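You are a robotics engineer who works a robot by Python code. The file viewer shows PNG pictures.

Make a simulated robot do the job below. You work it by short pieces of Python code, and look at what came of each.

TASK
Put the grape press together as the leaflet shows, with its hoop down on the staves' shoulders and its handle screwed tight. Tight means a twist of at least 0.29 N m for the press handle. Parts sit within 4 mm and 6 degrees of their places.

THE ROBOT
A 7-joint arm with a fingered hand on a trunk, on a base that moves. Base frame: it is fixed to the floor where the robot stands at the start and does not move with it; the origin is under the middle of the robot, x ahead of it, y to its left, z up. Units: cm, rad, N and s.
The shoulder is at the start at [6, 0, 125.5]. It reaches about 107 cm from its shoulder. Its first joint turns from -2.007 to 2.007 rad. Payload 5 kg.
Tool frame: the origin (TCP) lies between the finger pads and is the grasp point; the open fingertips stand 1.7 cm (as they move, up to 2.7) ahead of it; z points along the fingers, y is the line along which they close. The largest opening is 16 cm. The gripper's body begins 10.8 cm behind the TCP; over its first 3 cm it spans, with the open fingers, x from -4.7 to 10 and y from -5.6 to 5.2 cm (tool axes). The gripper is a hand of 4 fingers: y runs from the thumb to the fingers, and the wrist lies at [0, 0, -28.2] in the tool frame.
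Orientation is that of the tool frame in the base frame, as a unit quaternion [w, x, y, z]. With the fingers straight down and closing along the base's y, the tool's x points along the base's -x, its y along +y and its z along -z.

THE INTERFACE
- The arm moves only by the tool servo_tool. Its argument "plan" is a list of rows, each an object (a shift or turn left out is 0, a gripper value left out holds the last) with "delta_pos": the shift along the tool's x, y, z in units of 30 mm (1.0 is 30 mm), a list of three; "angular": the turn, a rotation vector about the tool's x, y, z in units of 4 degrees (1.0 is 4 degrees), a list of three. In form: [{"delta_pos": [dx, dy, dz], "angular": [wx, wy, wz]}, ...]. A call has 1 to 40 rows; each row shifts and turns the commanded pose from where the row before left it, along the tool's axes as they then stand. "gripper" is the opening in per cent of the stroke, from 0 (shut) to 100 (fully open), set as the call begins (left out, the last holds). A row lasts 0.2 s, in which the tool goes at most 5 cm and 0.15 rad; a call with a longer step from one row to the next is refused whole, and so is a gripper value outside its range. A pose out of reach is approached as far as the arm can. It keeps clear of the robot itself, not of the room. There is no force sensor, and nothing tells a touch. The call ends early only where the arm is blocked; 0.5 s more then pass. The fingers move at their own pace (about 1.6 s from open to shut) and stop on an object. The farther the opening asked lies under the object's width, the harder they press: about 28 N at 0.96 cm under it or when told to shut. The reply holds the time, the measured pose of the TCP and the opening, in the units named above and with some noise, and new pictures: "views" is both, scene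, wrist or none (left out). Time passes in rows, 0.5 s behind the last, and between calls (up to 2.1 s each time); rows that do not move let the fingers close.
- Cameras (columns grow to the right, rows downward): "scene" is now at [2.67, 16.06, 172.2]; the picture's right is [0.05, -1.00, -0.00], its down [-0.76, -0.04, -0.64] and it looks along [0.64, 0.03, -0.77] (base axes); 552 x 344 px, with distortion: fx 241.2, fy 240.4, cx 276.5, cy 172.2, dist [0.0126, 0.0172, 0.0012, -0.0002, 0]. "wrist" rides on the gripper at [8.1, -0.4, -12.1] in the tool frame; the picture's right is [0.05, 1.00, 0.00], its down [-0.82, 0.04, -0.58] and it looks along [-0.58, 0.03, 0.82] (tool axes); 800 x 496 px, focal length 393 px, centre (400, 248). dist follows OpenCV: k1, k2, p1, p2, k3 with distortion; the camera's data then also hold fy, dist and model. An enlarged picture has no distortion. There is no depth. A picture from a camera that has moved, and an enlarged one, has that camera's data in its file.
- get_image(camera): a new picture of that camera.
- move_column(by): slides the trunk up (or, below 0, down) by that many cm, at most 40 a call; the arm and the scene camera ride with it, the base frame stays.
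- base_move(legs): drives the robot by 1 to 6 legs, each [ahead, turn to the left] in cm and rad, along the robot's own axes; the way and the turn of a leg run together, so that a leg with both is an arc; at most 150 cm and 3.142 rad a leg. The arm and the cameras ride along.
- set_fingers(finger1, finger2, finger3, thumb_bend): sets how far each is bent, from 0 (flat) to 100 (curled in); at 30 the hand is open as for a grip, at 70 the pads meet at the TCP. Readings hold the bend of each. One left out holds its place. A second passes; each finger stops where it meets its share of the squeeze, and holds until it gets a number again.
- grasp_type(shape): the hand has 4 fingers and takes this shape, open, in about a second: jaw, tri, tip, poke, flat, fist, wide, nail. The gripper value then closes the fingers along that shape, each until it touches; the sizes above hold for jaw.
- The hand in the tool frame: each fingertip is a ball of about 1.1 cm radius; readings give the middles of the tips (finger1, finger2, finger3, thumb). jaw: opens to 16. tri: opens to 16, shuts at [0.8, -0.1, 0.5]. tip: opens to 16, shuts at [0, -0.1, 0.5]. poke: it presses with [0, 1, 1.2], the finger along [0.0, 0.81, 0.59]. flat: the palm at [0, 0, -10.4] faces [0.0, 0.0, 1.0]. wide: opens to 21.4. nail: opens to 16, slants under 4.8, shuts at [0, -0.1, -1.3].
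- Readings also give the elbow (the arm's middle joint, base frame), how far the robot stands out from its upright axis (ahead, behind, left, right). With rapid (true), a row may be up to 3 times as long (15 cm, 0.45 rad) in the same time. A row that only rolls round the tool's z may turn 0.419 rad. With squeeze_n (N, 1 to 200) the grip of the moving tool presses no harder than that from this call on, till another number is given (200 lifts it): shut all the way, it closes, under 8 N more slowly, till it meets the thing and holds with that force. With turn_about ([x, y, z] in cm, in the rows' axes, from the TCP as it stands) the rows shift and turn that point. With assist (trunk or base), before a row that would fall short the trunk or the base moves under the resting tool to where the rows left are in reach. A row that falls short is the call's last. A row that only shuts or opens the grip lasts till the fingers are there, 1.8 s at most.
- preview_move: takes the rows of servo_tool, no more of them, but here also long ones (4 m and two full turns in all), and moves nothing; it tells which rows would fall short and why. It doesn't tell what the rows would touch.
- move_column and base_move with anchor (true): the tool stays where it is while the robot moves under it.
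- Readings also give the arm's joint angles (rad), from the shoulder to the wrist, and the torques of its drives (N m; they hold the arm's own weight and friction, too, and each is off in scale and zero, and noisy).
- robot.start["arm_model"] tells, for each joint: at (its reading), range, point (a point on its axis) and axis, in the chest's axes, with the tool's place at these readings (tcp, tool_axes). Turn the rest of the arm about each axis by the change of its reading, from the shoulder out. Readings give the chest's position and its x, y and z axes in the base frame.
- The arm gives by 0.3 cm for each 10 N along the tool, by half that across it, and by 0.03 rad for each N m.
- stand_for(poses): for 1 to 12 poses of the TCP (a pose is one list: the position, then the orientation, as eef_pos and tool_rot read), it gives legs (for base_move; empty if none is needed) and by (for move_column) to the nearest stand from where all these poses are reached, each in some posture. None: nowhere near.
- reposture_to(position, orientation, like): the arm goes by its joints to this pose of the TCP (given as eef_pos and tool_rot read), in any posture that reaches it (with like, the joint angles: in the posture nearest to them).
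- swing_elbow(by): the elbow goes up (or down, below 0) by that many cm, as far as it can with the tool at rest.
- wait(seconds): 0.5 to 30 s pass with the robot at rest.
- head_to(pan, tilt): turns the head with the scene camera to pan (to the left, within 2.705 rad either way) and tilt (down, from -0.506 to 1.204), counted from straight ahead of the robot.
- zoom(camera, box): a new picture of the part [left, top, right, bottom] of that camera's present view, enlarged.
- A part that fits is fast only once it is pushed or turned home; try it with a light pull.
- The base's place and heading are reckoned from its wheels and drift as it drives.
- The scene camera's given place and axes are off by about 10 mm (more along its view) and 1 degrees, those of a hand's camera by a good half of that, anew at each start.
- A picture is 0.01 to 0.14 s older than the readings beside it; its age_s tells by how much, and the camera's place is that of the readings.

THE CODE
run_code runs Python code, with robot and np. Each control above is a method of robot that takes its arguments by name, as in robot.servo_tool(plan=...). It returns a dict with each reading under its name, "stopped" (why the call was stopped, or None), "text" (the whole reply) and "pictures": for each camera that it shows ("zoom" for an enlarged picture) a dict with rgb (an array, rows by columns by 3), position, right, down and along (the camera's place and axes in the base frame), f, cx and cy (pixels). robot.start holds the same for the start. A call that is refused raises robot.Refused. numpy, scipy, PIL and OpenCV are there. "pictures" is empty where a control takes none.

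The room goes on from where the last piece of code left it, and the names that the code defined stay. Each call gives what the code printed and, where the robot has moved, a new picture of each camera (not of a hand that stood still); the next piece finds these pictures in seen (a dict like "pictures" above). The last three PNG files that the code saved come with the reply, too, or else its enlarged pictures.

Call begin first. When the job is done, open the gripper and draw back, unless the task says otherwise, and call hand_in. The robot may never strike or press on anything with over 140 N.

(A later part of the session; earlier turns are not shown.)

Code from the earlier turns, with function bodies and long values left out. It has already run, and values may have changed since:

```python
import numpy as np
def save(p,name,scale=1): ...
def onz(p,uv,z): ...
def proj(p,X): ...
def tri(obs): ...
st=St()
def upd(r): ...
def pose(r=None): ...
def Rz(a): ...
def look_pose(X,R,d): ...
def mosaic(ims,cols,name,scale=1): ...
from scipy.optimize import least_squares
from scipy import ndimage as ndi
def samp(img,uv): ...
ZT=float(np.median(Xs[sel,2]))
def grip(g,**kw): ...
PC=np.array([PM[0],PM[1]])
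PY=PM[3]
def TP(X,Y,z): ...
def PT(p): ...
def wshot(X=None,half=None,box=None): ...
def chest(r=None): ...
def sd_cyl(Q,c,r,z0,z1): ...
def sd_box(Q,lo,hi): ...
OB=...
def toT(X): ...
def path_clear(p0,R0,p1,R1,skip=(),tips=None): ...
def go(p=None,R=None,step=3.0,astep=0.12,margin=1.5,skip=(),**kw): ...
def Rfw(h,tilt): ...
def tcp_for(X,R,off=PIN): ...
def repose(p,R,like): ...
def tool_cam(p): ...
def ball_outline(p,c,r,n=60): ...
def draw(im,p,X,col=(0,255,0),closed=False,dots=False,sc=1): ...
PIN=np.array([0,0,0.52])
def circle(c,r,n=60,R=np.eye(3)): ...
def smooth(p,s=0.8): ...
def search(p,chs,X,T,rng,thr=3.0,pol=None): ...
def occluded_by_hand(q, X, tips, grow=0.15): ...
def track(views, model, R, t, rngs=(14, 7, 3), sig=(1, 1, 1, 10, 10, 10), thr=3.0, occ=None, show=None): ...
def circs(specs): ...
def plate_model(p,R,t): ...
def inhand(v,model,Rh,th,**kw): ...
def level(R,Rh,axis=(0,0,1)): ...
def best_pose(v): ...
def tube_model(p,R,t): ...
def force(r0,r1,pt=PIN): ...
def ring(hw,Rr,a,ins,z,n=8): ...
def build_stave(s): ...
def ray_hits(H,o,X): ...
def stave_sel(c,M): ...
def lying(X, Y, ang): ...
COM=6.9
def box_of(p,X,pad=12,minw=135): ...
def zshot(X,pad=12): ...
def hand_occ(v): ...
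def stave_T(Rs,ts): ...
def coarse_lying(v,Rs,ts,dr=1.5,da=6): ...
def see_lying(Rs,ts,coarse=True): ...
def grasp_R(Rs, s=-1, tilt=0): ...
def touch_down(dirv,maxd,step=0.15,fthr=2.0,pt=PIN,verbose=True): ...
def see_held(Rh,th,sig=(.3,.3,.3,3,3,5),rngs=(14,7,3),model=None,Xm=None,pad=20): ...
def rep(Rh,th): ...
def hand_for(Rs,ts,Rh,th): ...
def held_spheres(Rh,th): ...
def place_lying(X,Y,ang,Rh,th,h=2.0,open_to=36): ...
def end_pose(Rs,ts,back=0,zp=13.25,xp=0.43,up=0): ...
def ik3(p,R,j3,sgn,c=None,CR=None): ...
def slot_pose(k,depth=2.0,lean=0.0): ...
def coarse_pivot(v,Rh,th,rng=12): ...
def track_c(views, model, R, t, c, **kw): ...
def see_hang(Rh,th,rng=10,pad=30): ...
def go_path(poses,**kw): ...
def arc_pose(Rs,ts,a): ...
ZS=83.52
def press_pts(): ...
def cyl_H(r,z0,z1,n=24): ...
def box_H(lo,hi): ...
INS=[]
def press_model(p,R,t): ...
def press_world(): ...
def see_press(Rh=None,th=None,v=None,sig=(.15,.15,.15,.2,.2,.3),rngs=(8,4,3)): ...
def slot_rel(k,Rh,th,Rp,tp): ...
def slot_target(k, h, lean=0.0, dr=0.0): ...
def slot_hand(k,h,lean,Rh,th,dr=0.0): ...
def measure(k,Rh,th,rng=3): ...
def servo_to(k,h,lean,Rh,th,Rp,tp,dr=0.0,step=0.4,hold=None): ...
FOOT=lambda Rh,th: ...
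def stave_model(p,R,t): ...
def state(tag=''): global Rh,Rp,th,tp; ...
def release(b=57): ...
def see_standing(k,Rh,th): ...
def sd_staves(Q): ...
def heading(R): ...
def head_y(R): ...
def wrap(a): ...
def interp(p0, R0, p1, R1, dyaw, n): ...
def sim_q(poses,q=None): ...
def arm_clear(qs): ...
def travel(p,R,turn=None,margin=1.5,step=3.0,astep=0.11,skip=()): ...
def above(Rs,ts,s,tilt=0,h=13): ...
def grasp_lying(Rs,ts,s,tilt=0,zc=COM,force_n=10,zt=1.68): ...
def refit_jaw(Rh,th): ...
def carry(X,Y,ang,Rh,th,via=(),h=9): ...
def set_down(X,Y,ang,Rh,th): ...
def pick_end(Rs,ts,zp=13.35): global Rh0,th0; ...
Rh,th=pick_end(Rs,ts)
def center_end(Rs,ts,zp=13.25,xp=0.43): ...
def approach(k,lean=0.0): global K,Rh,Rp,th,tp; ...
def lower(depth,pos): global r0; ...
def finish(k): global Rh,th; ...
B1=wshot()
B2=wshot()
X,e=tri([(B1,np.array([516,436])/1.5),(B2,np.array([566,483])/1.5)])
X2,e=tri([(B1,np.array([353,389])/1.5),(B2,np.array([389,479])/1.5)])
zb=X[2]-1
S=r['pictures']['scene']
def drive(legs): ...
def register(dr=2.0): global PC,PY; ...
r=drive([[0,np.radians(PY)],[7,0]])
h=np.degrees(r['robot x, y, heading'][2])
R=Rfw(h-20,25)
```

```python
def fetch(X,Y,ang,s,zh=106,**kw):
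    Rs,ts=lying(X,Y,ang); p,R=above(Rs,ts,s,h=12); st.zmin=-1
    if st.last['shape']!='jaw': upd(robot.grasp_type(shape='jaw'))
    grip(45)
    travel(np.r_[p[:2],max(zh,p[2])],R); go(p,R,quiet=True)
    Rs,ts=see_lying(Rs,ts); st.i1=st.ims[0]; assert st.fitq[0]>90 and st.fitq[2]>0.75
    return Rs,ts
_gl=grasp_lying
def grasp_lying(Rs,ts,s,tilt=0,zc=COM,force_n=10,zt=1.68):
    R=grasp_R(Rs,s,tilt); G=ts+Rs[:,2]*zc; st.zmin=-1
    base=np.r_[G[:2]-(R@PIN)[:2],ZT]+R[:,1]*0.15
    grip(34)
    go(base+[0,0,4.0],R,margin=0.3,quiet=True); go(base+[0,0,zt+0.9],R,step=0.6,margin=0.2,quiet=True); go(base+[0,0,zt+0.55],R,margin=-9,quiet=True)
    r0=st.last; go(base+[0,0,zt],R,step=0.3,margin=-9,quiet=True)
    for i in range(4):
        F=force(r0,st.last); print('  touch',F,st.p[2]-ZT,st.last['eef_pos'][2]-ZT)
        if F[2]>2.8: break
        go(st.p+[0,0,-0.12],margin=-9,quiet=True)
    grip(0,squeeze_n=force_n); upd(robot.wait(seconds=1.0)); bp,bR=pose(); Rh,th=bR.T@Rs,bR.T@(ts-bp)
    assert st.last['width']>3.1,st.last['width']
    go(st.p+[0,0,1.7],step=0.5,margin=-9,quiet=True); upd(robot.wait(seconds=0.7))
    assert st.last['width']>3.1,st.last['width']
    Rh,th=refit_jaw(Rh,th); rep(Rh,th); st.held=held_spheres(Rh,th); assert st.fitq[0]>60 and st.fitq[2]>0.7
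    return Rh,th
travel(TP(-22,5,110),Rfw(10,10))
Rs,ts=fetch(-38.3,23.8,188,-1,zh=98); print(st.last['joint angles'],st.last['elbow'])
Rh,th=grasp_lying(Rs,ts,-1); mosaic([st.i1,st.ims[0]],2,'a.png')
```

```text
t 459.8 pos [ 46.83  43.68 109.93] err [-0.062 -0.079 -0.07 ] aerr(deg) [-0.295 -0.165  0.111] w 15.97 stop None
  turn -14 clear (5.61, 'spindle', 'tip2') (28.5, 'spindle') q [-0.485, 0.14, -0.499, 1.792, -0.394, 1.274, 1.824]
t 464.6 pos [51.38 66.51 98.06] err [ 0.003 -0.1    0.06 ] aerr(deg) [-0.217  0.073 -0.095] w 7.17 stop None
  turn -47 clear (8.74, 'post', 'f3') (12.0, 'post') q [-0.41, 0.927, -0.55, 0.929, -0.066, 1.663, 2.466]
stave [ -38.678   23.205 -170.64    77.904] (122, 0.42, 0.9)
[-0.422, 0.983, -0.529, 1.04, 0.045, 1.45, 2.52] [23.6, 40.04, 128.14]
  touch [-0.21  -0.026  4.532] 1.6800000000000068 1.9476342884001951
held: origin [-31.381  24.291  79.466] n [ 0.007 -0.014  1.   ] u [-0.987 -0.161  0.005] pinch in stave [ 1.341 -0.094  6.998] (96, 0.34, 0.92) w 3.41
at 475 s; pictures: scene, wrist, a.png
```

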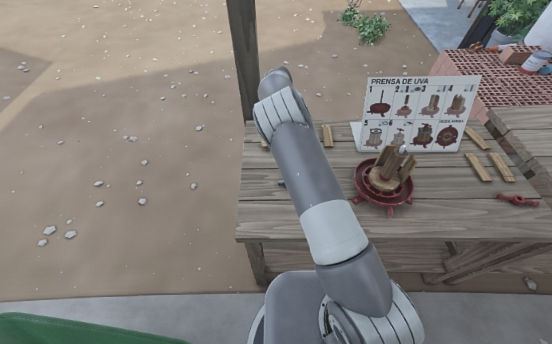

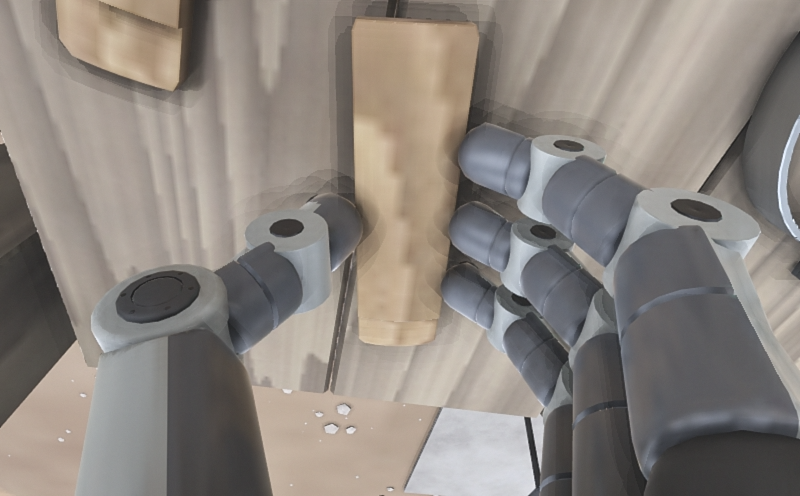

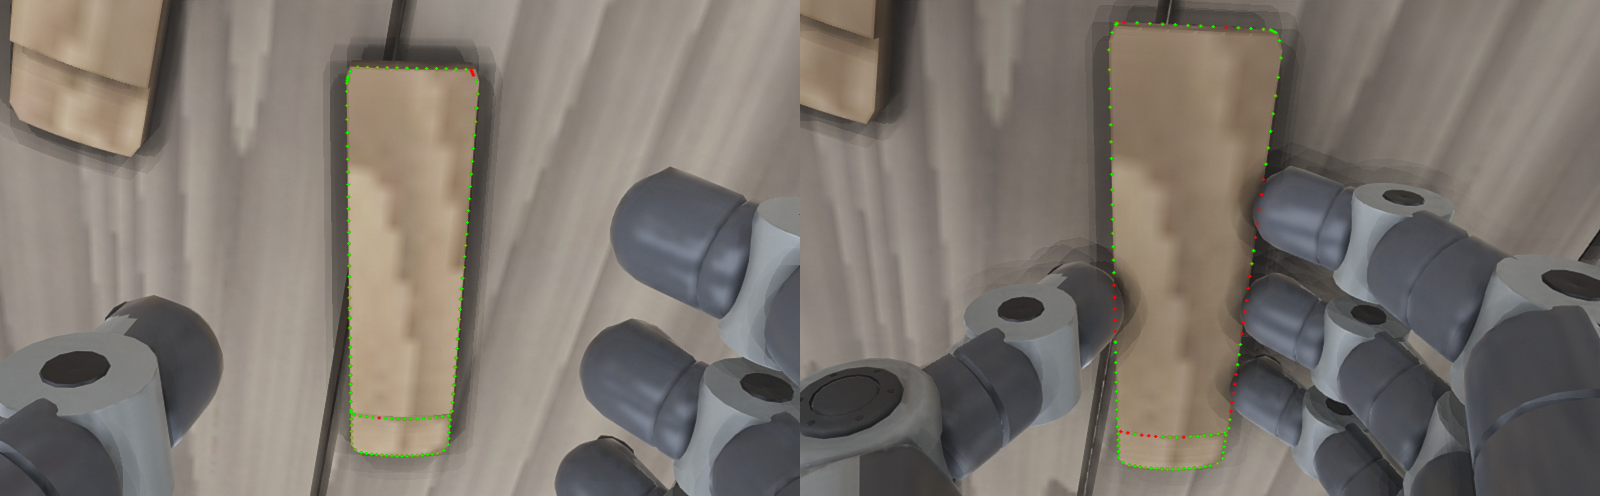

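```python
PARK={}
def add_park(name,Rs,ts):
    T=stave_T(Rs,ts); PARK[name]=tuple(T[:3]); c=T[:2].copy(); Q_=Rz(T[2])
    OB['pk'+name]=lambda Q:sd_box((Q-[c[0],c[1],0])@Q_,[-7.2,-1.9,77],[7.2,1.9,79.4])
carry(-42,-11.5,-90,Rh,th,h=6); Rs,ts=set_down(-42,-11.5,-90,Rh,th); add_park('H',Rs,ts)
go(st.p+[0,0,8],quiet=True)
Rs,ts=fetch(-15.4,28.5,88,1,zh=92); print(st.last['joint angles'],st.last['elbow']); save(st.i1,'a.png')
```

```text
t 479.2 pos [21.38 46.44 85.76] err [ 0.134  0.022 -0.043] aerr(deg) [ 0.065 -0.106 -0.017] w 3.36 stop None
  turn 81 clear (3.62, 'hoop', 'held') (11.8, 'post') q [-0.726, 0.305, -0.246, 2.292, -0.065, 0.646, 1.803]
held: origin [-41.957  -4.288  83.881] n [-0.005 -0.002  1.   ] u [-0.003 -1.    -0.002] pinch in stave [ 1.393 -0.108  7.013] (98, 0.36, 0.98) w 3.36
  set [ 0.363 -0.379  5.14 ] -0.04999999999999716
t 490.9 pos [70.18 57.31 91.99] err [-0.111 -0.147 -0.01 ] aerr(deg) [0.   0.   0.17] w 7.14 stop None
  turn -2 clear (3.23, 'leaf', 'f0') (10.2, 'leaf') q [0.077, 1.314, -0.22, 0.236, -0.422, 1.948, 0.836]
stave [-15.814  28.256  88.166  78.012] (128, 0.18, 1.0)
[0.056, 1.3, -0.29, 0.328, -0.307, 1.848, 0.864] [39.11, 33.19, 115.92]
at 492 s; pictures: scene, wrist, a.png
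```

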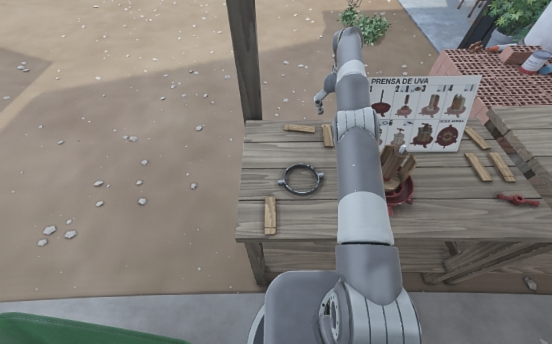

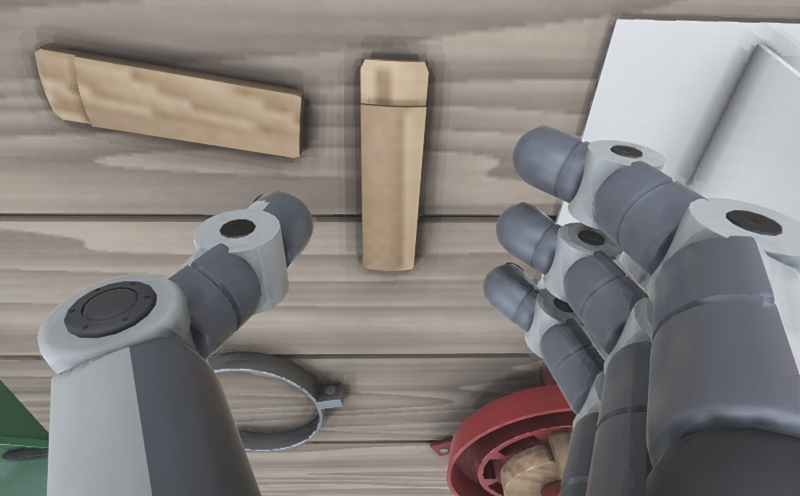

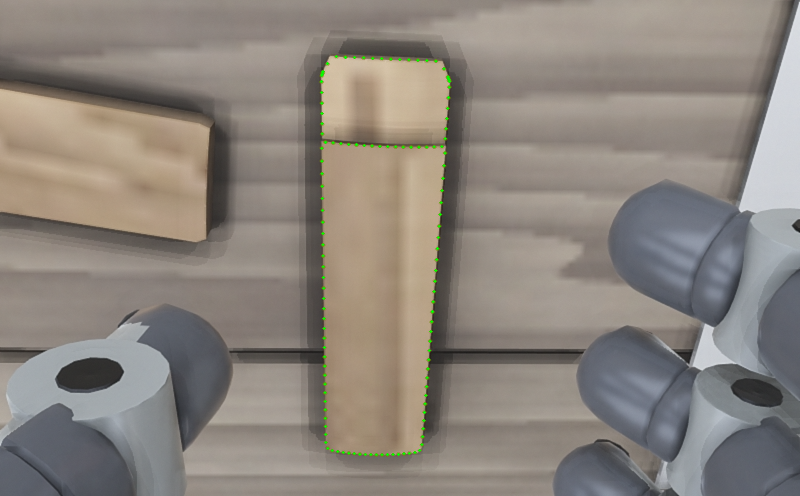

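```python
RsF,tsF=Rs,ts
RsG,tsG=see_lying(*lying(-27.8,33,171.5)); i2=st.ims[0]; print('G corners',PT(tsG+RsG@[0,1.9,0]),PT(tsG+RsG@[0,-1.9,0])); GT=stave_T(RsG,tsG)
print('thumb',PT(tsF+RsF@[0,0,6.2]+grasp_R(RsF,1)@[0,-3.9,0]))
Rh,th=grasp_lying(RsF,tsF,1,zc=6.2); i3=st.ims[0]
carry(-32,-11.5,-90,Rh,th,h=6,via=[(-22,12,88)]); Rs,ts=set_down(-32,-11.5,-90,Rh,th); add_park('F',Rs,ts)
go(st.p+[0,0,8],quiet=True); mosaic([i2,i3],2,'a.png')
```

```text
stave [-28.359  32.93  170.679  77.959] (141, 0.15, 0.96)
G corners [-21.02   33.651  77.961] [-21.636  29.901  77.965]
thumb [-19.742  27.456  78.013]
  touch [ 0.12  -0.618  2.29 ] 1.6800000000000068 1.9976342884001923
  touch [-0.79  -0.931  6.563] 1.5600000000000023 1.9876342884002014
held: origin [-15.892  21.065  79.434] n [0.009 0.006 1.   ] u [ 0.029  1.    -0.006] pinch in stave [1.367 0.208 6.226] (84, 0.11, 1.0) w 3.27
t 504.5 pos [51.42 47.9  85.95] err [ 0.073 -0.018  0.12 ] aerr(deg) [-0.056  0.004 -0.033] w 3.22 stop None
  turn -0 clear (3.64, 'hoop', 'held') (8.5, 'leaf') q [-0.178, 0.641, -0.265, 1.71, -0.047, 0.946, 1.18]
t 512.0 pos [28.79 39.8  86.  ] err [ 0.165 -0.257  0.17 ] aerr(deg) [-0.187  0.012  0.394] w 3.25 stop None
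  turn 182 clear (3.64, 'hoop', 'held') (20.2, 'spindle') q [0.251, 0.274, 0.51, 2.367, -0.4, 0.642, -1.299]
held: origin [-31.732  -4.485  84.109] n [ 0.023 -0.001  1.   ] u [ 0.007 -1.    -0.001] pinch in stave [1.387 0.293 6.232] (83, 0.12, 0.94) w 3.25
Traceback (most recent call last):
  File "code73", line 6, in <module>
    carry(-32,-11.5,-90,Rh,th,h=6,via=[(-22,12,88)]); Rs,ts=set_down(-32,-11.5,-90,Rh,th); add_park('F',Rs,ts)
                                                            ~~~~~~~~^^^^^^^^^^^^^^^^^^^^^
  File "code65", line 21, in set_down
    go(p+[0,0,1.2],R,step=1.5,margin=0.1,quiet=True); go(p+[0,0,0.5],R,margin=-9,quiet=True); r0=st.last
    ~~^^^^^^^^^^^^^^^^^^^^^^^^^^^^^^^^^^^^^^^^^^^^^^
  File "code27", line 49, in go
    if c[0]<margin and c[0]<clear(st.p,st.R,skip)[0]-0.01: raise RuntimeError('clearance %s'%(c,))
                                                           ^^^^^^^^^^^^^^^^^^^^^^^^^^^^^^^^^^^^^^^
RuntimeError: clearance (-0.64, 'hoop', 'held')
at 512 s; pictures: scene, wrist, 999_zoom.png, 1014_zoom.png, 1023_zoom.png
```

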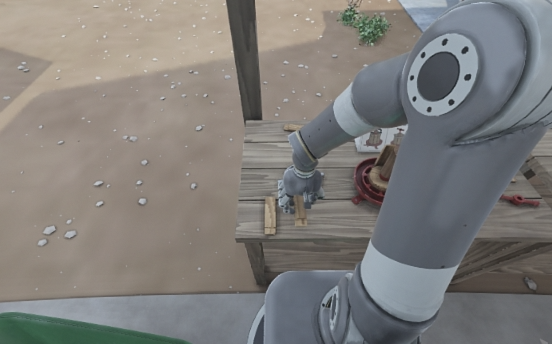

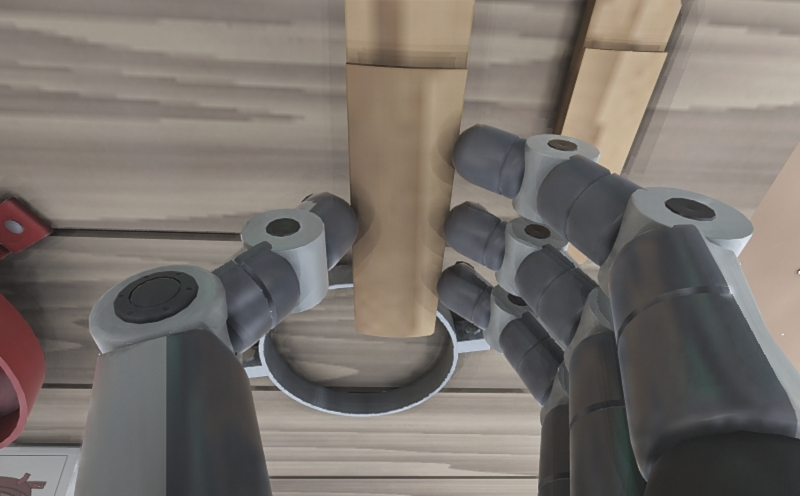

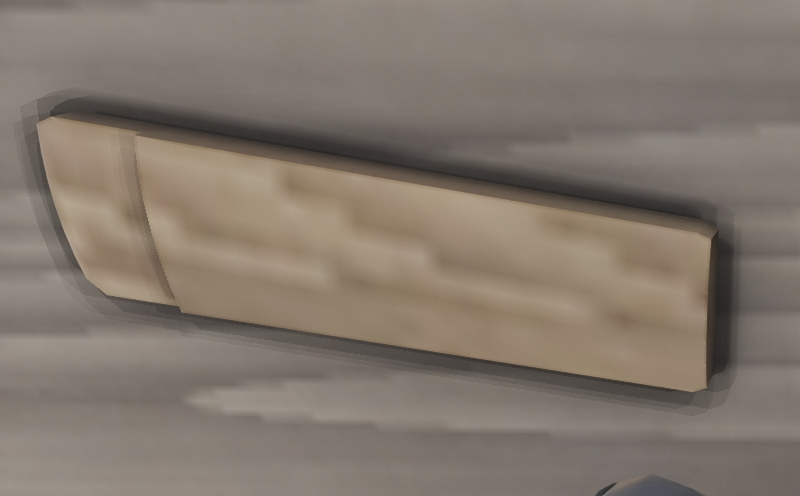

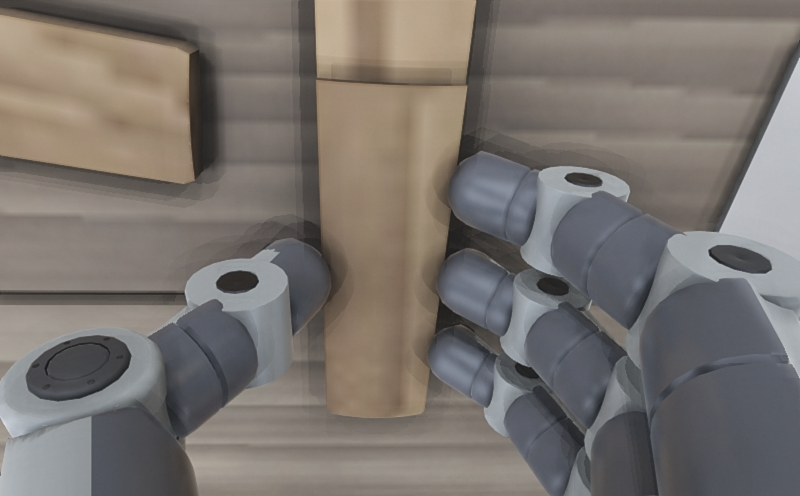

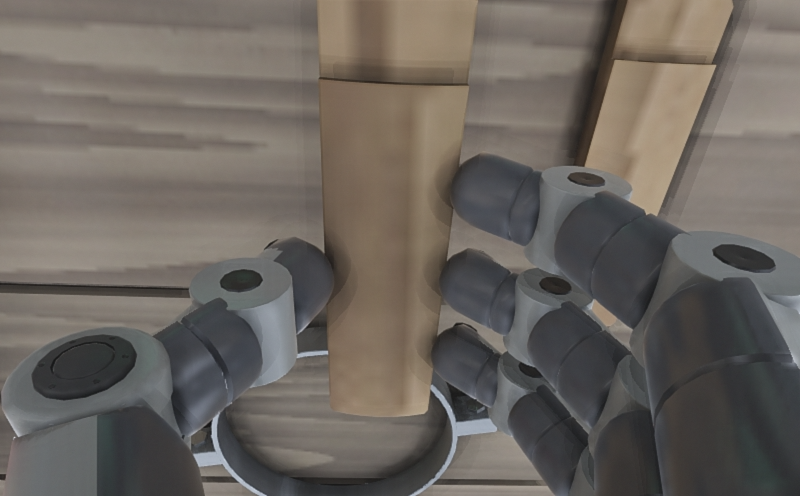

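```python
v=wshot(); Q=np.array([PT(onz(v,u,79.95))[:2] for u in [(260,345),(458,348),(360,414),(335,284),(290,396),(430,395)]])
s=least_squares(lambda x:np.hypot(*(Q-x[:2]).T)-x[2],[-30,4,7]); print(s.x,s.fun); HC=s.x[:2].copy()
OB['hoop']=lambda Q:np.minimum(sd_cyl(Q,HC,7.2,78,80.1),sd_box((Q-[HC[0],HC[1],0])@Rz(11),[-9.6,-0.9,77],[9.6,0.9,80.1]))
Rs,ts=set_down(-32,-12,-90,Rh,th); add_park('F',Rs,ts)
go(st.p+[0,0,8],quiet=True); print(st.last['joint angles'],st.last['elbow'])
sh=chest()[0]+chest()[1]@[6,0,0]; print('shoulder',PT(sh),'G',GT, np.linalg.norm(PT(sh)[:2]-GT[:2]))
```

```text
[-29.596   3.518   6.905] [-0.044  0.069 -0.072 -0.027  0.114 -0.038]
held: origin [-31.732  -4.485  84.109] n [ 0.022 -0.001  1.   ] u [ 0.007 -1.    -0.001] pinch in stave [1.387 0.293 6.232] (83, 0.13, 0.95) w 3.25
  set [-0.25   0.115 -1.572] -0.04999999999999716
  set [-0.199  0.19   0.793] -0.1700000000000017
  set [-0.91  -0.125  4.633] -0.29000000000000625
[0.311, 0.124, 0.583, 2.339, -0.337, 0.833, -1.435] [15.78, 14.56, 147.18]
shoulder [-23.715 -46.041 109.438] G [-28.359  32.93  170.679  77.959] 79.1075264296716
at 519 s; pictures: scene, wrist, 1028_zoom.png
```

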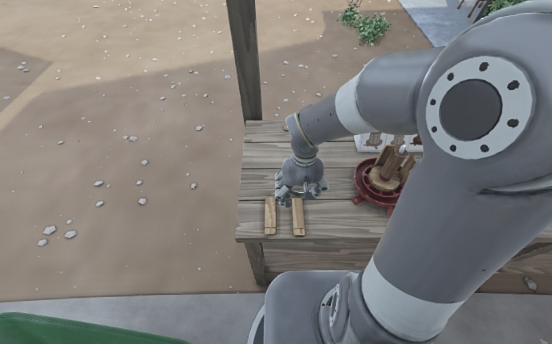

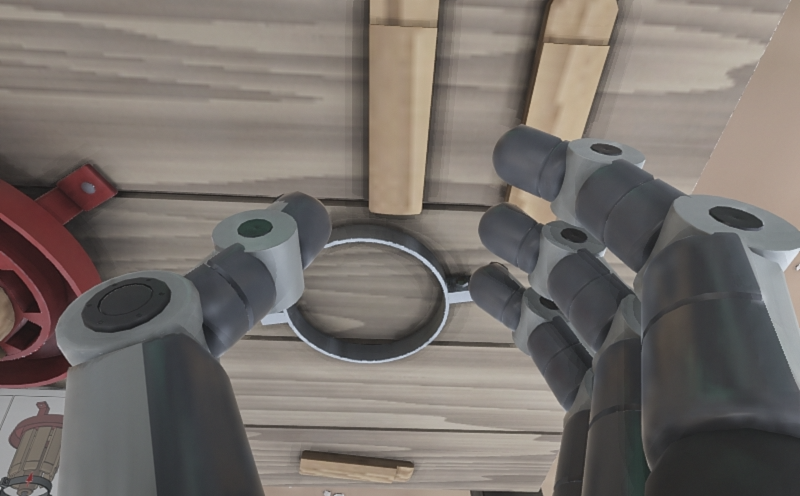

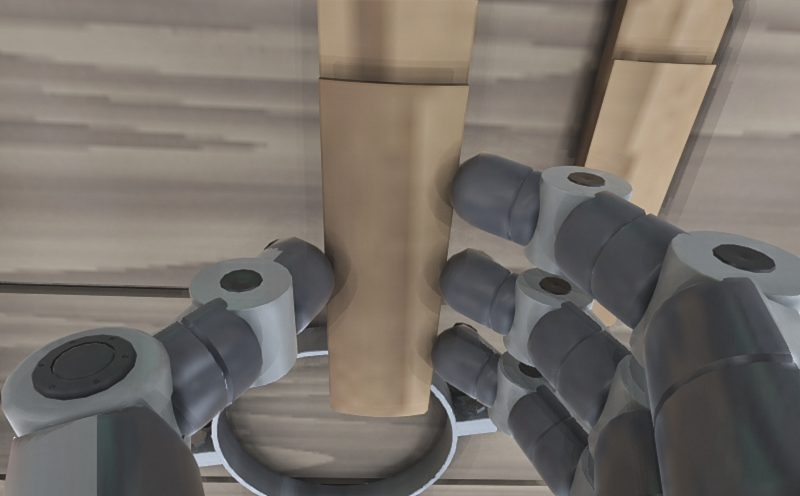

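```python
go(st.p+[0,0,3],quiet=True)
r=drive([[2.2,0]])
travel(TP(-28,10,94),Rfw(PY+80,0))
Rs,ts=fetch(GT[0],GT[1],GT[2],1,zh=90); print(st.last['joint angles'],st.last['elbow'])
Rh,th=grasp_lying(Rs,ts,1); i3=st.ims[0]; mosaic([st.i1,i3],2,'a.png')
```

```text
robot T [-23.522 -49.975] heading 44.23234178409955 stop None tool [-32.098  -9.079  94.74 ]
t 524.7 pos [46.29 51.56 94.14] err [0.057 0.018 0.14 ] aerr(deg) [-0.097  0.31   0.174] w 5.78 stop None
  turn -100 clear (12.27, 'hoop', 'tip2') (25.7, 'post') q [0.098, 0.459, 0.227, 1.765, -0.415, 1.094, 0.049]
t 527.9 pos [60.64 70.2  90.19] err [-0.051  0.025  0.19 ] aerr(deg) [-0.049  0.154  0.06 ] w 7.09 stop None
  turn 1 clear (3.17, 'post', 'cam') (7.6, 'post') q [-0.082, 1.276, 0.101, 0.361, -0.667, 1.82, -0.298]
stave [-28.282  32.934 170.647  77.965] (128, 0.06, 1.0)
[-0.082, 1.276, 0.101, 0.367, -0.665, 1.815, -0.295] [35.81, 39.67, 117.07]
  touch [-0.08   1.189  4.471] 1.6800000000000068 1.8676342884001969
held: origin [-21.38   31.797  79.54 ] n [-0.003  0.009  1.   ] u [-0.986  0.17  -0.005] pinch in stave [1.329 0.215 6.787] (93, 0.24, 0.9) w 3.34
at 537 s; pictures: scene, wrist, a.png
```

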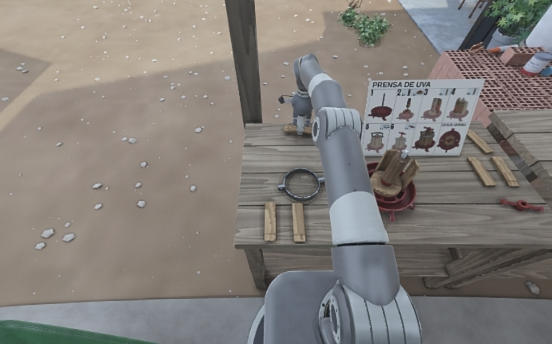

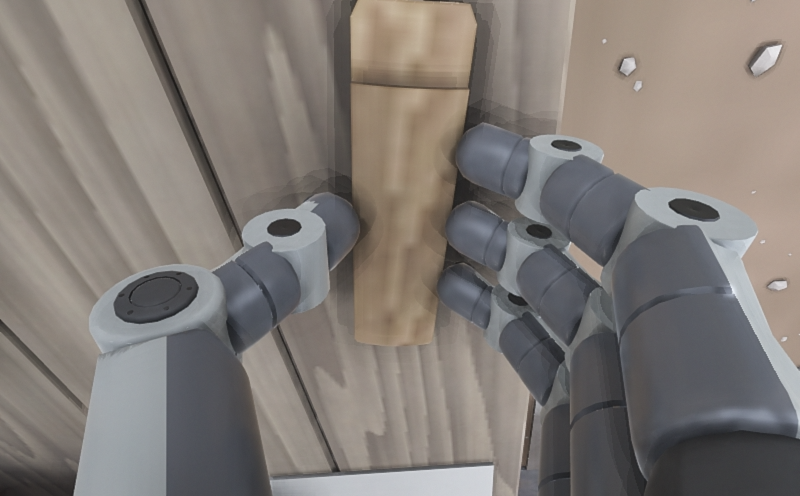

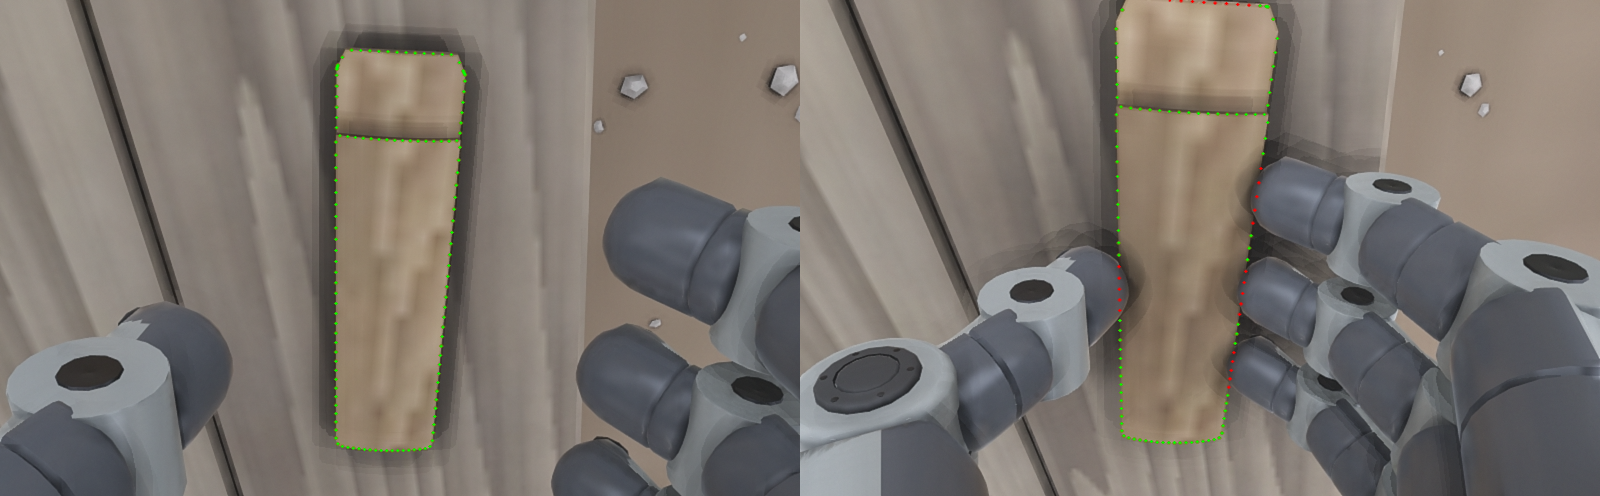

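```python
carry(-24,14,171,Rh,th,h=6)
r=drive([[-6,0]])
carry(-22,-12,-90,Rh,th,h=6); Rs,ts=set_down(-22,-12,-90,Rh,th); add_park('G',Rs,ts)
go(st.p+[0,0,10],quiet=True); print(st.last['joint angles'],st.last['elbow'])
```

```text
t 540.1 pos [52.29 51.33 85.74] err [ 0.029 -0.023 -0.051] aerr(deg) [-0.304 -0.023 -0.444] w 3.36 stop None
  turn 1 clear (4.56, 'hoop', 'tip3') (10.3, 'post') q [0.187, 0.66, 0.251, 1.679, -0.463, 0.962, 0.049]
robot T [-23.689 -56.121] heading 44.34693334312572 stop None tool [-23.619   8.058  85.86 ]
t 546.0 pos [34.84 32.13 85.55] err [-0.051 -0.073 -0.241] aerr(deg) [ 0.126 -0.215  0.097] w 3.36 stop None
  turn 99 clear (3.76, 'hoop', 'held') (18.6, 'spindle') q [0.668, 0.356, 0.686, 2.314, -0.578, 0.682, -1.436]
held: origin [-22.077  -4.832  83.714] n [0.013 0.004 1.   ] u [ 0.008 -1.     0.004] pinch in stave [1.392 0.226 6.826] (90, 0.24, 0.98) w 3.36
  set [-0.676  0.079  4.374] -0.04999999999999716
[0.803, 0.152, 0.817, 2.269, -0.412, 0.902, -1.689] [15.35, 9.32, 147.03]
at 553 s; pictures: scene, wrist, 1078_zoom.png
```

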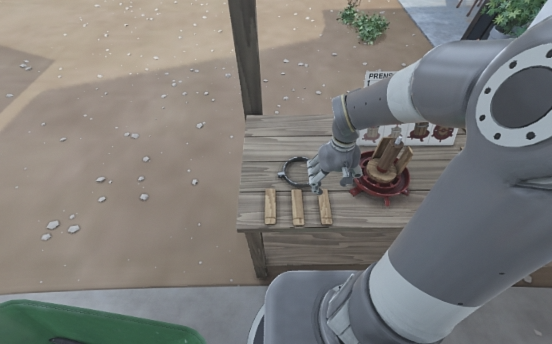

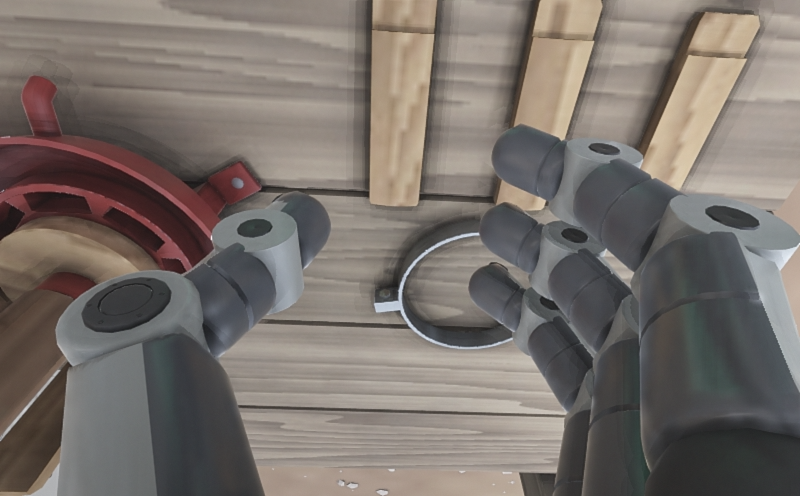

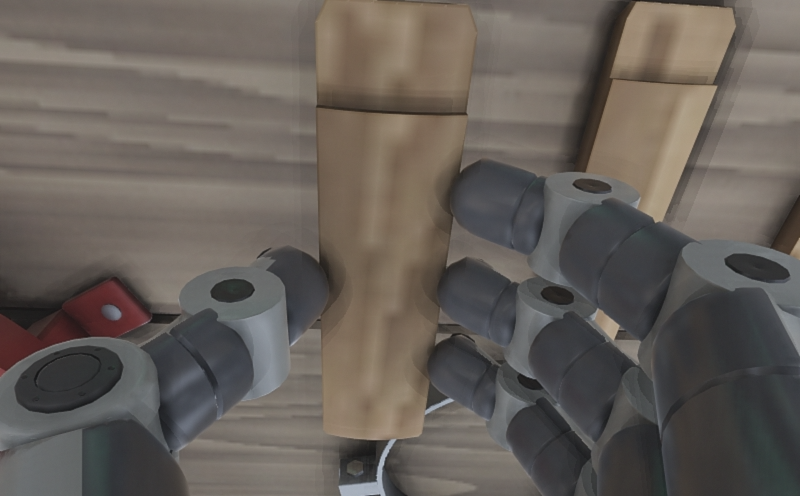

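```python
go(np.r_[st.p[:2],118])
travel(TP(-24,-12,118),Rfw(PY+20,0))
r=drive([[-3,0]])
r=drive([[0,np.radians(-97)]])
S=r['pictures']['scene']; save(S,'a.png',2)
```

```text
t 554.9 pos [ 34.7   32.09 118.04] err [-0.148 -0.096  0.04 ] aerr(deg) [-0.068 -0.005  0.289] w 5.77 stop None
t 560.6 pos [ 33.42  33.23 118.05] err [ 0.028 -0.006  0.05 ] aerr(deg) [-0.255 -0.026  0.191] w 5.77 stop None
  turn -160 clear (24.55, 'spindle', 'tip2') (44.1, 'spindle') q [0.965, -0.227, 0.829, 1.864, -0.365, 1.724, 0.515]
robot T [-23.779 -58.731] heading 44.4042291226388 stop None tool [-24.022 -14.919 118.   ]
robot T [-23.938 -59.262] heading -53.22777916765348 stop None tool [ 19.773 -64.599 118.06 ]
at 566 s; pictures: scene, wrist, a.png
```

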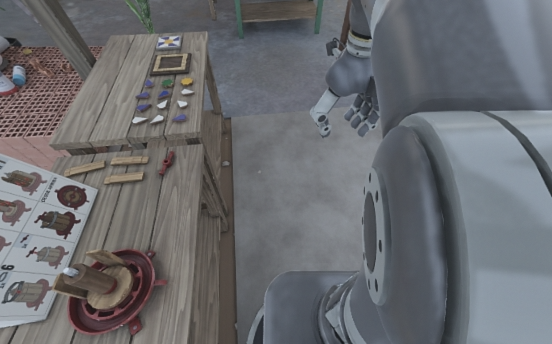

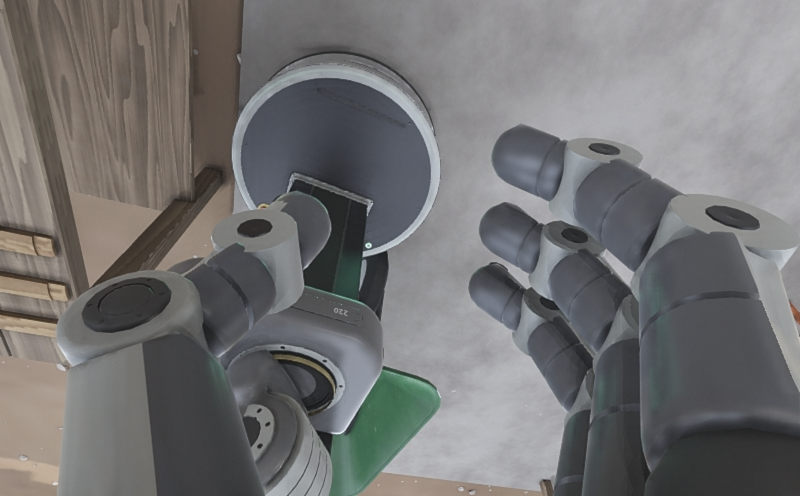

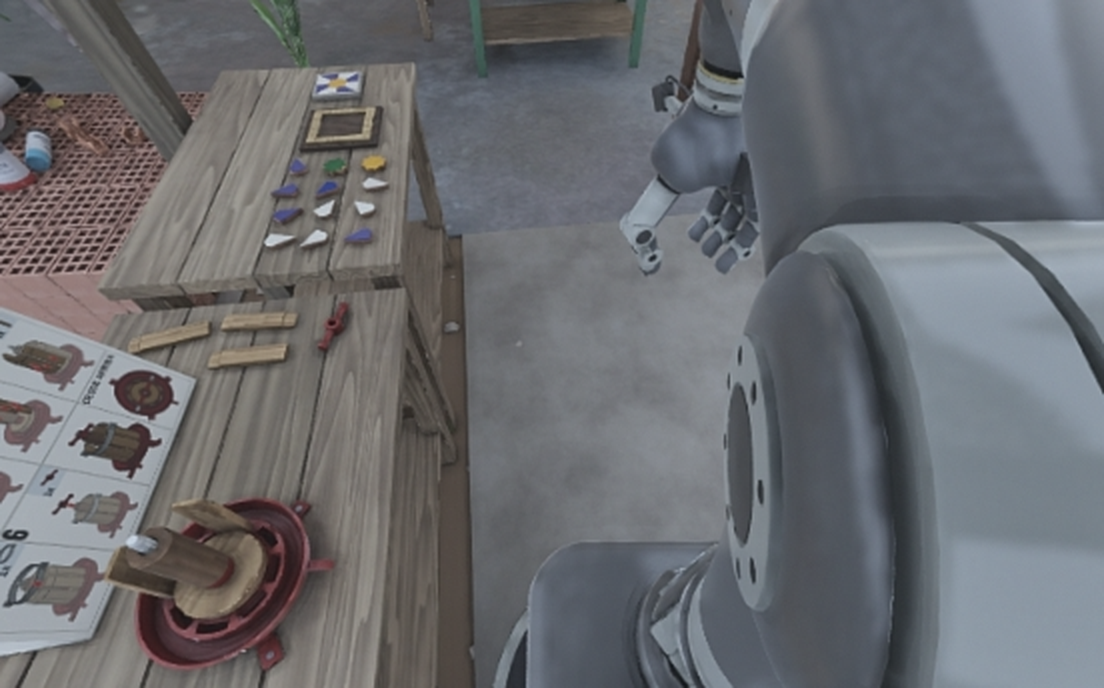

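```python
r=drive([[54,0],[0,np.radians(97.5)]])
y=PT([*r['robot x, y, heading'][:2],0])[1]
r=drive([[-53-y,0]])
h=np.degrees(r['robot x, y, heading'][2])
R=Rfw(h+30,25); travel(look_pose(np.r_[PC,ZS],R,44),R); register(3); i1=st.ims[0]
travel(TP(44,-5,108),Rfw(PY,30)); upd(robot.wait(seconds=0.5)); T1=wshot()
travel(TP(50,-12,104),Rfw(PY-40,45)); upd(robot.wait(seconds=0.5)); T2=wshot()
save(T1,'a.png',1.5); save(T2,'b.png',1.5)
```

```text
robot T [ 29.874 -66.213] heading 46.753356082675175 stop None tool [ 27.518 -22.577 118.06 ]
robot T [ 28.964 -52.832] heading 47.09713075975367 stop None tool [ 26.785  -9.188 118.09 ]
t 577.4 pos [ 59.1   30.27 112.35] err [-0.058 -0.001 -0.056] aerr(deg) [-0.35  -0.162 -0.453] w 5.77 stop None
  turn 9 clear (8.13, 'spindle', 'tip2') (31.0, 'spindle') q [0.389, 0.321, 1.112, 1.728, -0.726, 1.016, 1.646]
register shift [-1.267 -0.305  0.056] yaw 0.9631619066694057 (243, 0.24, 0.97) [0.012 0.011 0.034 0.079 0.079 0.232]
t 581.7 pos [ 85.35  -9.92 107.9 ] err [-0.121  0.144 -0.1  ] aerr(deg) [ 0.048 -0.043  0.197] w 5.77 stop None
  turn -31 clear (8.31, 'spindle', 'tip3') (29.8, 'spindle') q [0.846, -0.243, 0.276, 2.313, 0.34, 0.778, 0.466]
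Traceback (most recent call last):
  File "code78", line 8, in <module>
    travel(TP(50,-12,104),Rfw(PY-40,45)); upd(robot.wait(seconds=0.5)); T2=wshot()
    ~~~~~~^^^^^^^^^^^^^^^^^^^^^^^^^^^^^^
  File "code63", line 39, in travel
    r=go_path(ps); print('  turn %.0f'%dy,'clear',c,ac,'q',r['joint angles']); return r
  File "code56", line 28, in go_path
    if not ok: raise RuntimeError('preview: '+t)
               ^^^^^^^^^^^^^^^^^^^^^^^^^^^^^^^^^
RuntimeError: preview: would fall short: row 4, 5, 6, 7, 8, 9 (row 4: joint 2 at its end (1 is at the shoulder); short by 0.9 cm and 0.07 rad; the last pose is in reach with the trunk moved by -10.0 cm; with assist the robot looks for a place from which the rows are in reach)
at 582 s; pictures: scene, wrist, 1102_zoom.png
```

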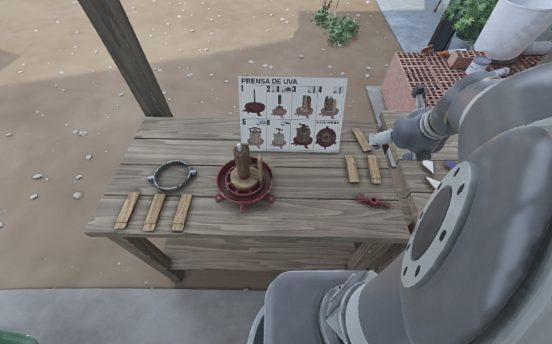

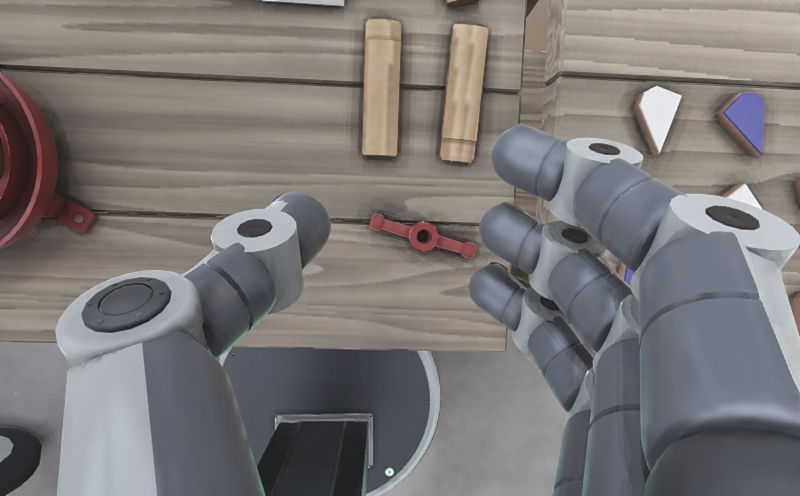

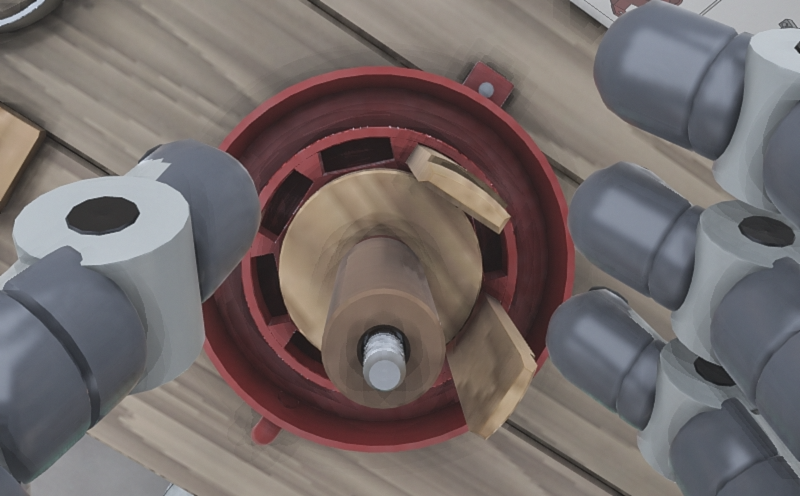

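```python
for u in ((20,341),(230,346),(505,351)): print(PT(onz(T1,u,ZT-0.2)))
travel(TP(53,8,106),Rfw(PY,30)); upd(robot.wait(seconds=0.5)); T2=wshot()
save(T2,'a.png',1.5)
```

```text
[  2.218 -19.774  77.742]
[ 25.561 -19.903  77.742]
[ 57.7   -19.893  77.742]
t 583.8 pos [100.84  -7.23 105.98] err [-0.157 -0.159 -0.02 ] aerr(deg) [-0.113 -0.078 -0.104] w 5.77 stop None
  turn 0 clear (15.92, 'table2', 'tip2') (37.7, 'table2') q [0.82, 0.192, 0.281, 1.913, 0.171, 0.714, 0.609]
at 584 s; pictures: scene, wrist, a.png
```

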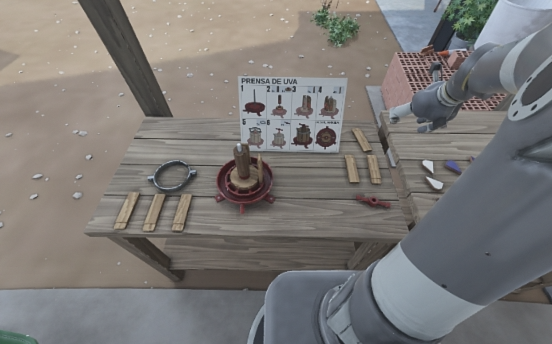

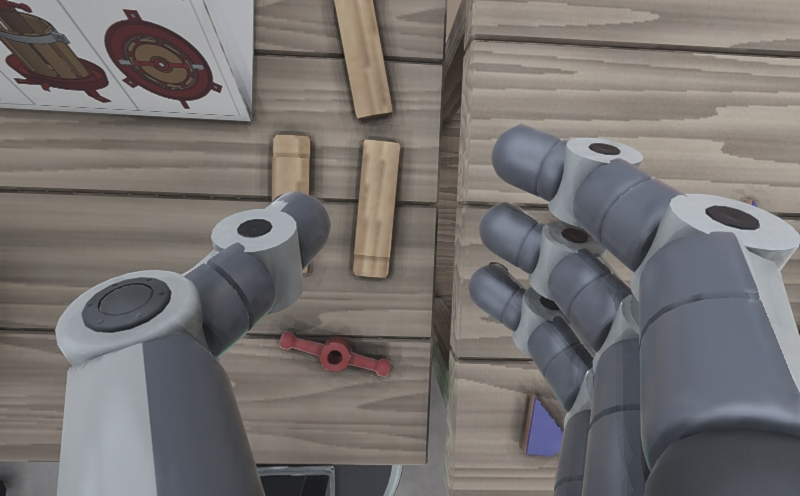

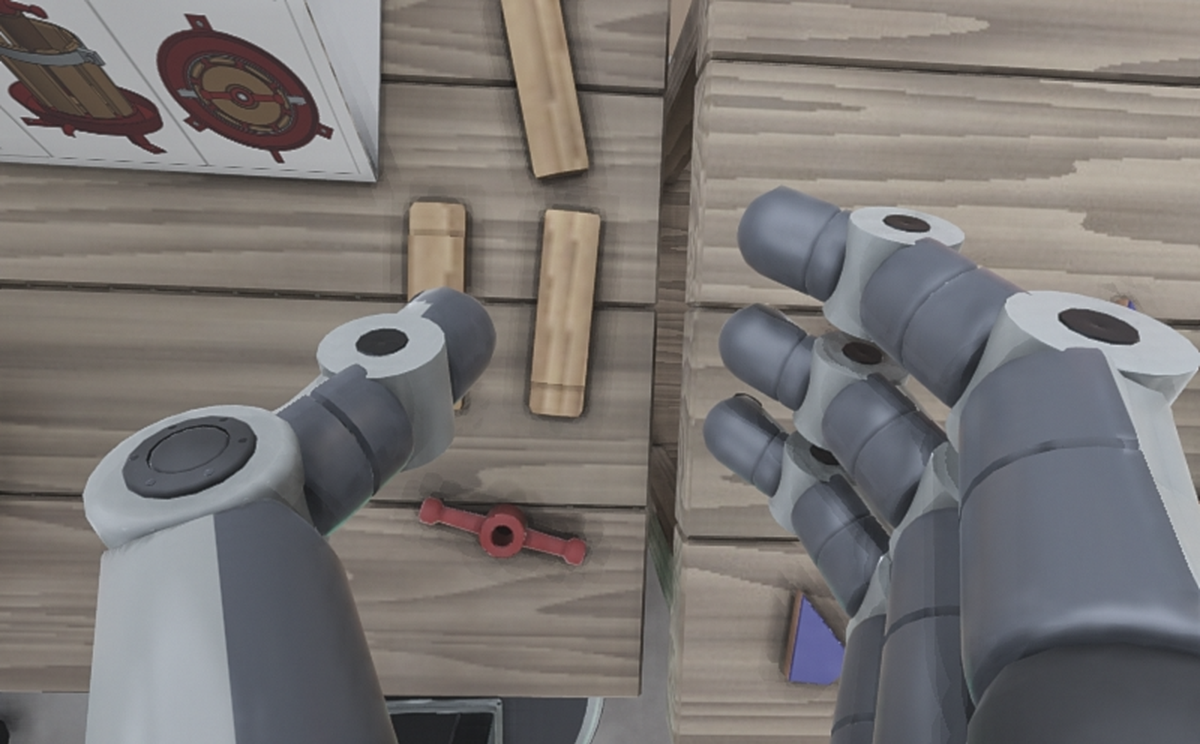

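```python
X,e=tri([(T1,(561,75)),(T2,(465,203))]); print('table2 edge',PT(X),e); z2=X[2]
for u in ((473,40),(456,357)): print(PT(onz(T2,u,z2)))
def rough(v,bot,top):
    a,b=PT(onz(v,bot,79.2)),PT(onz(v,top,79.0)); d=(b-a)[:2]; L=np.linalg.norm(d); c=a[:2]+d/L*7.125; return (c[0],c[1],np.degrees(np.arctan2(d[1],d[0]))),L
print(rough(T1,(379,155),(384,19))); print(rough(T2,(382,140),(371,277))); print(rough(T2,(374,115),(353,0)))
PC_=rough(T1,(379,155),(384,19))[0]; PD_=rough(T2,(382,140),(371,277))[0]; PE_=rough(T2,(374,115),(353,0))[0]
print('handle',[PT(tri([(T1,a),(T2,b)])[0]) for a,b in (((423,236),(335,357)),((376,221),(288,341)),((469,250),(383,368)))])
print('leaf corner',PT(onz(T2,(250,121),78.2)))
```

```text
table2 edge [59.643  9.899 83.783] [0.05710903614791353, 0.05710903614790888]
[59.642 24.698 83.783]
[59.406 -5.012 83.783]
((np.float64(42.21888641774032), np.float64(9.342397600798286), np.float64(89.47313729796576)), np.float64(14.242714618814643))
((np.float64(51.177757048193826), np.float64(9.17038736931207), np.float64(-93.07934124312116)), np.float64(14.42988631790857))
((np.float64(49.171627911417744), np.float64(25.744170987329916), np.float64(102.11041585908089)), np.float64(11.52391507412818))
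handle [array([47.217, -6.421, 80.465]), array([42.128, -5.001, 79.793]), array([52.348, -7.798, 79.901])]
leaf corner [37.731 17.874 78.2  ]
at 584 s; pictures: none, as the robot has not moved
```

```python
OB['table2']=lambda Q:np.minimum(sd_box(Q,[59.2,-24,0],[170,45,83.8]),sd_box(Q,[62,-24,0],[170,45,85.2]))
OB['handle']=lambda Q:sd_box((Q-[47.2,-6.4,0])@Rz(-15.3),[-6.3,-1.7,77],[6.3,1.7,80.6])
def sd_leaf(Q):
    c,s=np.cos(np.radians(25)),np.sin(np.radians(25)); y=Q[:,1]-17.0; z=Q[:,2]-78
    return np.minimum(sd_box(np.c_[Q[:,0],y*c-z*s,y*s+z*c],[-4,0,0],[38.3,12,31]),sd_box(Q,[-4,17.5,77],[38.3,38,78.6]))
OB['leaf']=sd_leaf
Rs,ts=fetch(*PC_,1,zh=96); i1=st.i1
Rh,th=grasp_lying(Rs,ts,1); i2=st.ims[0]
carry(21,2,-90,Rh,th,h=6,via=[(32,-3,90),(27,-3,180)]); Rs,ts=set_down(21,2,-90,Rh,th); add_park('C',Rs,ts)
go(st.p+[0,0,10],quiet=True); mosaic([i1,i2],2,'a.png')
```

```text
t 587.5 pos [96.3   3.52 95.83] err [ 0.109  0.125 -0.17 ] aerr(deg) [-0.212 -0.088  0.202] w 7.08 stop None
  turn -1 clear (8.23, 'leaf', 'cam') (22.9, 'leaf') q [0.389, 0.572, 0.195, 1.522, -0.471, 1.244, 1.1]
stave [42.308  9.332 89.815 77.975] (128, 0.16, 1.0)
  touch [-0.757 -0.54   4.915] 1.6800000000000068 1.8776342884001878
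held: origin [42.217  2.182 79.572] n [ 0.017 -0.003  1.   ] u [0.005 1.    0.003] pinch in stave [1.298 0.275 6.929] (107, 0.5, 0.98) w 3.27
t 600.8 pos [78.38 -0.63 85.67] err [ 0.031 -0.065 -0.09 ] aerr(deg) [ 0.112  0.068 -0.257] w 3.27 stop None
  turn 0 clear (4.06, 'handle', 'held') (17.6, 'leaf') q [0.286, 0.382, 0.215, 2.162, -0.353, 0.712, 1.473]
t 604.9 pos [75.08  3.22 85.75] err [ 0.033 -0.09  -0.01 ] aerr(deg) [-0.284 -0.178 -0.106] w 3.27 stop None
  turn 90 clear (5.89, 'table', 'held') (20.7, 'staves') q [0.487, 0.426, 0.567, 2.169, -0.593, 0.726, 0.213]
t 609.0 pos [74.05 11.46 85.7 ] err [ 0.17   0.109 -0.06 ] aerr(deg) [-0.278 -0.265  0.103] w 3.25 stop None
  turn 90 clear (5.33, 'tray', 'f0') (16.8, 'staves') q [0.571, 0.665, 0.867, 1.981, -0.935, 0.948, -1.108]
held: origin [21.04   9.304 83.861] n [ 0.031 -0.003  1.   ] u [ 0.001 -1.    -0.003] pinch in stave [1.35  0.328 6.968] (107, 0.27, 0.91) w 3.25
  set [-0.152 -0.695  5.647] -0.04999999999999716
at 615 s; pictures: scene, wrist, a.png
```

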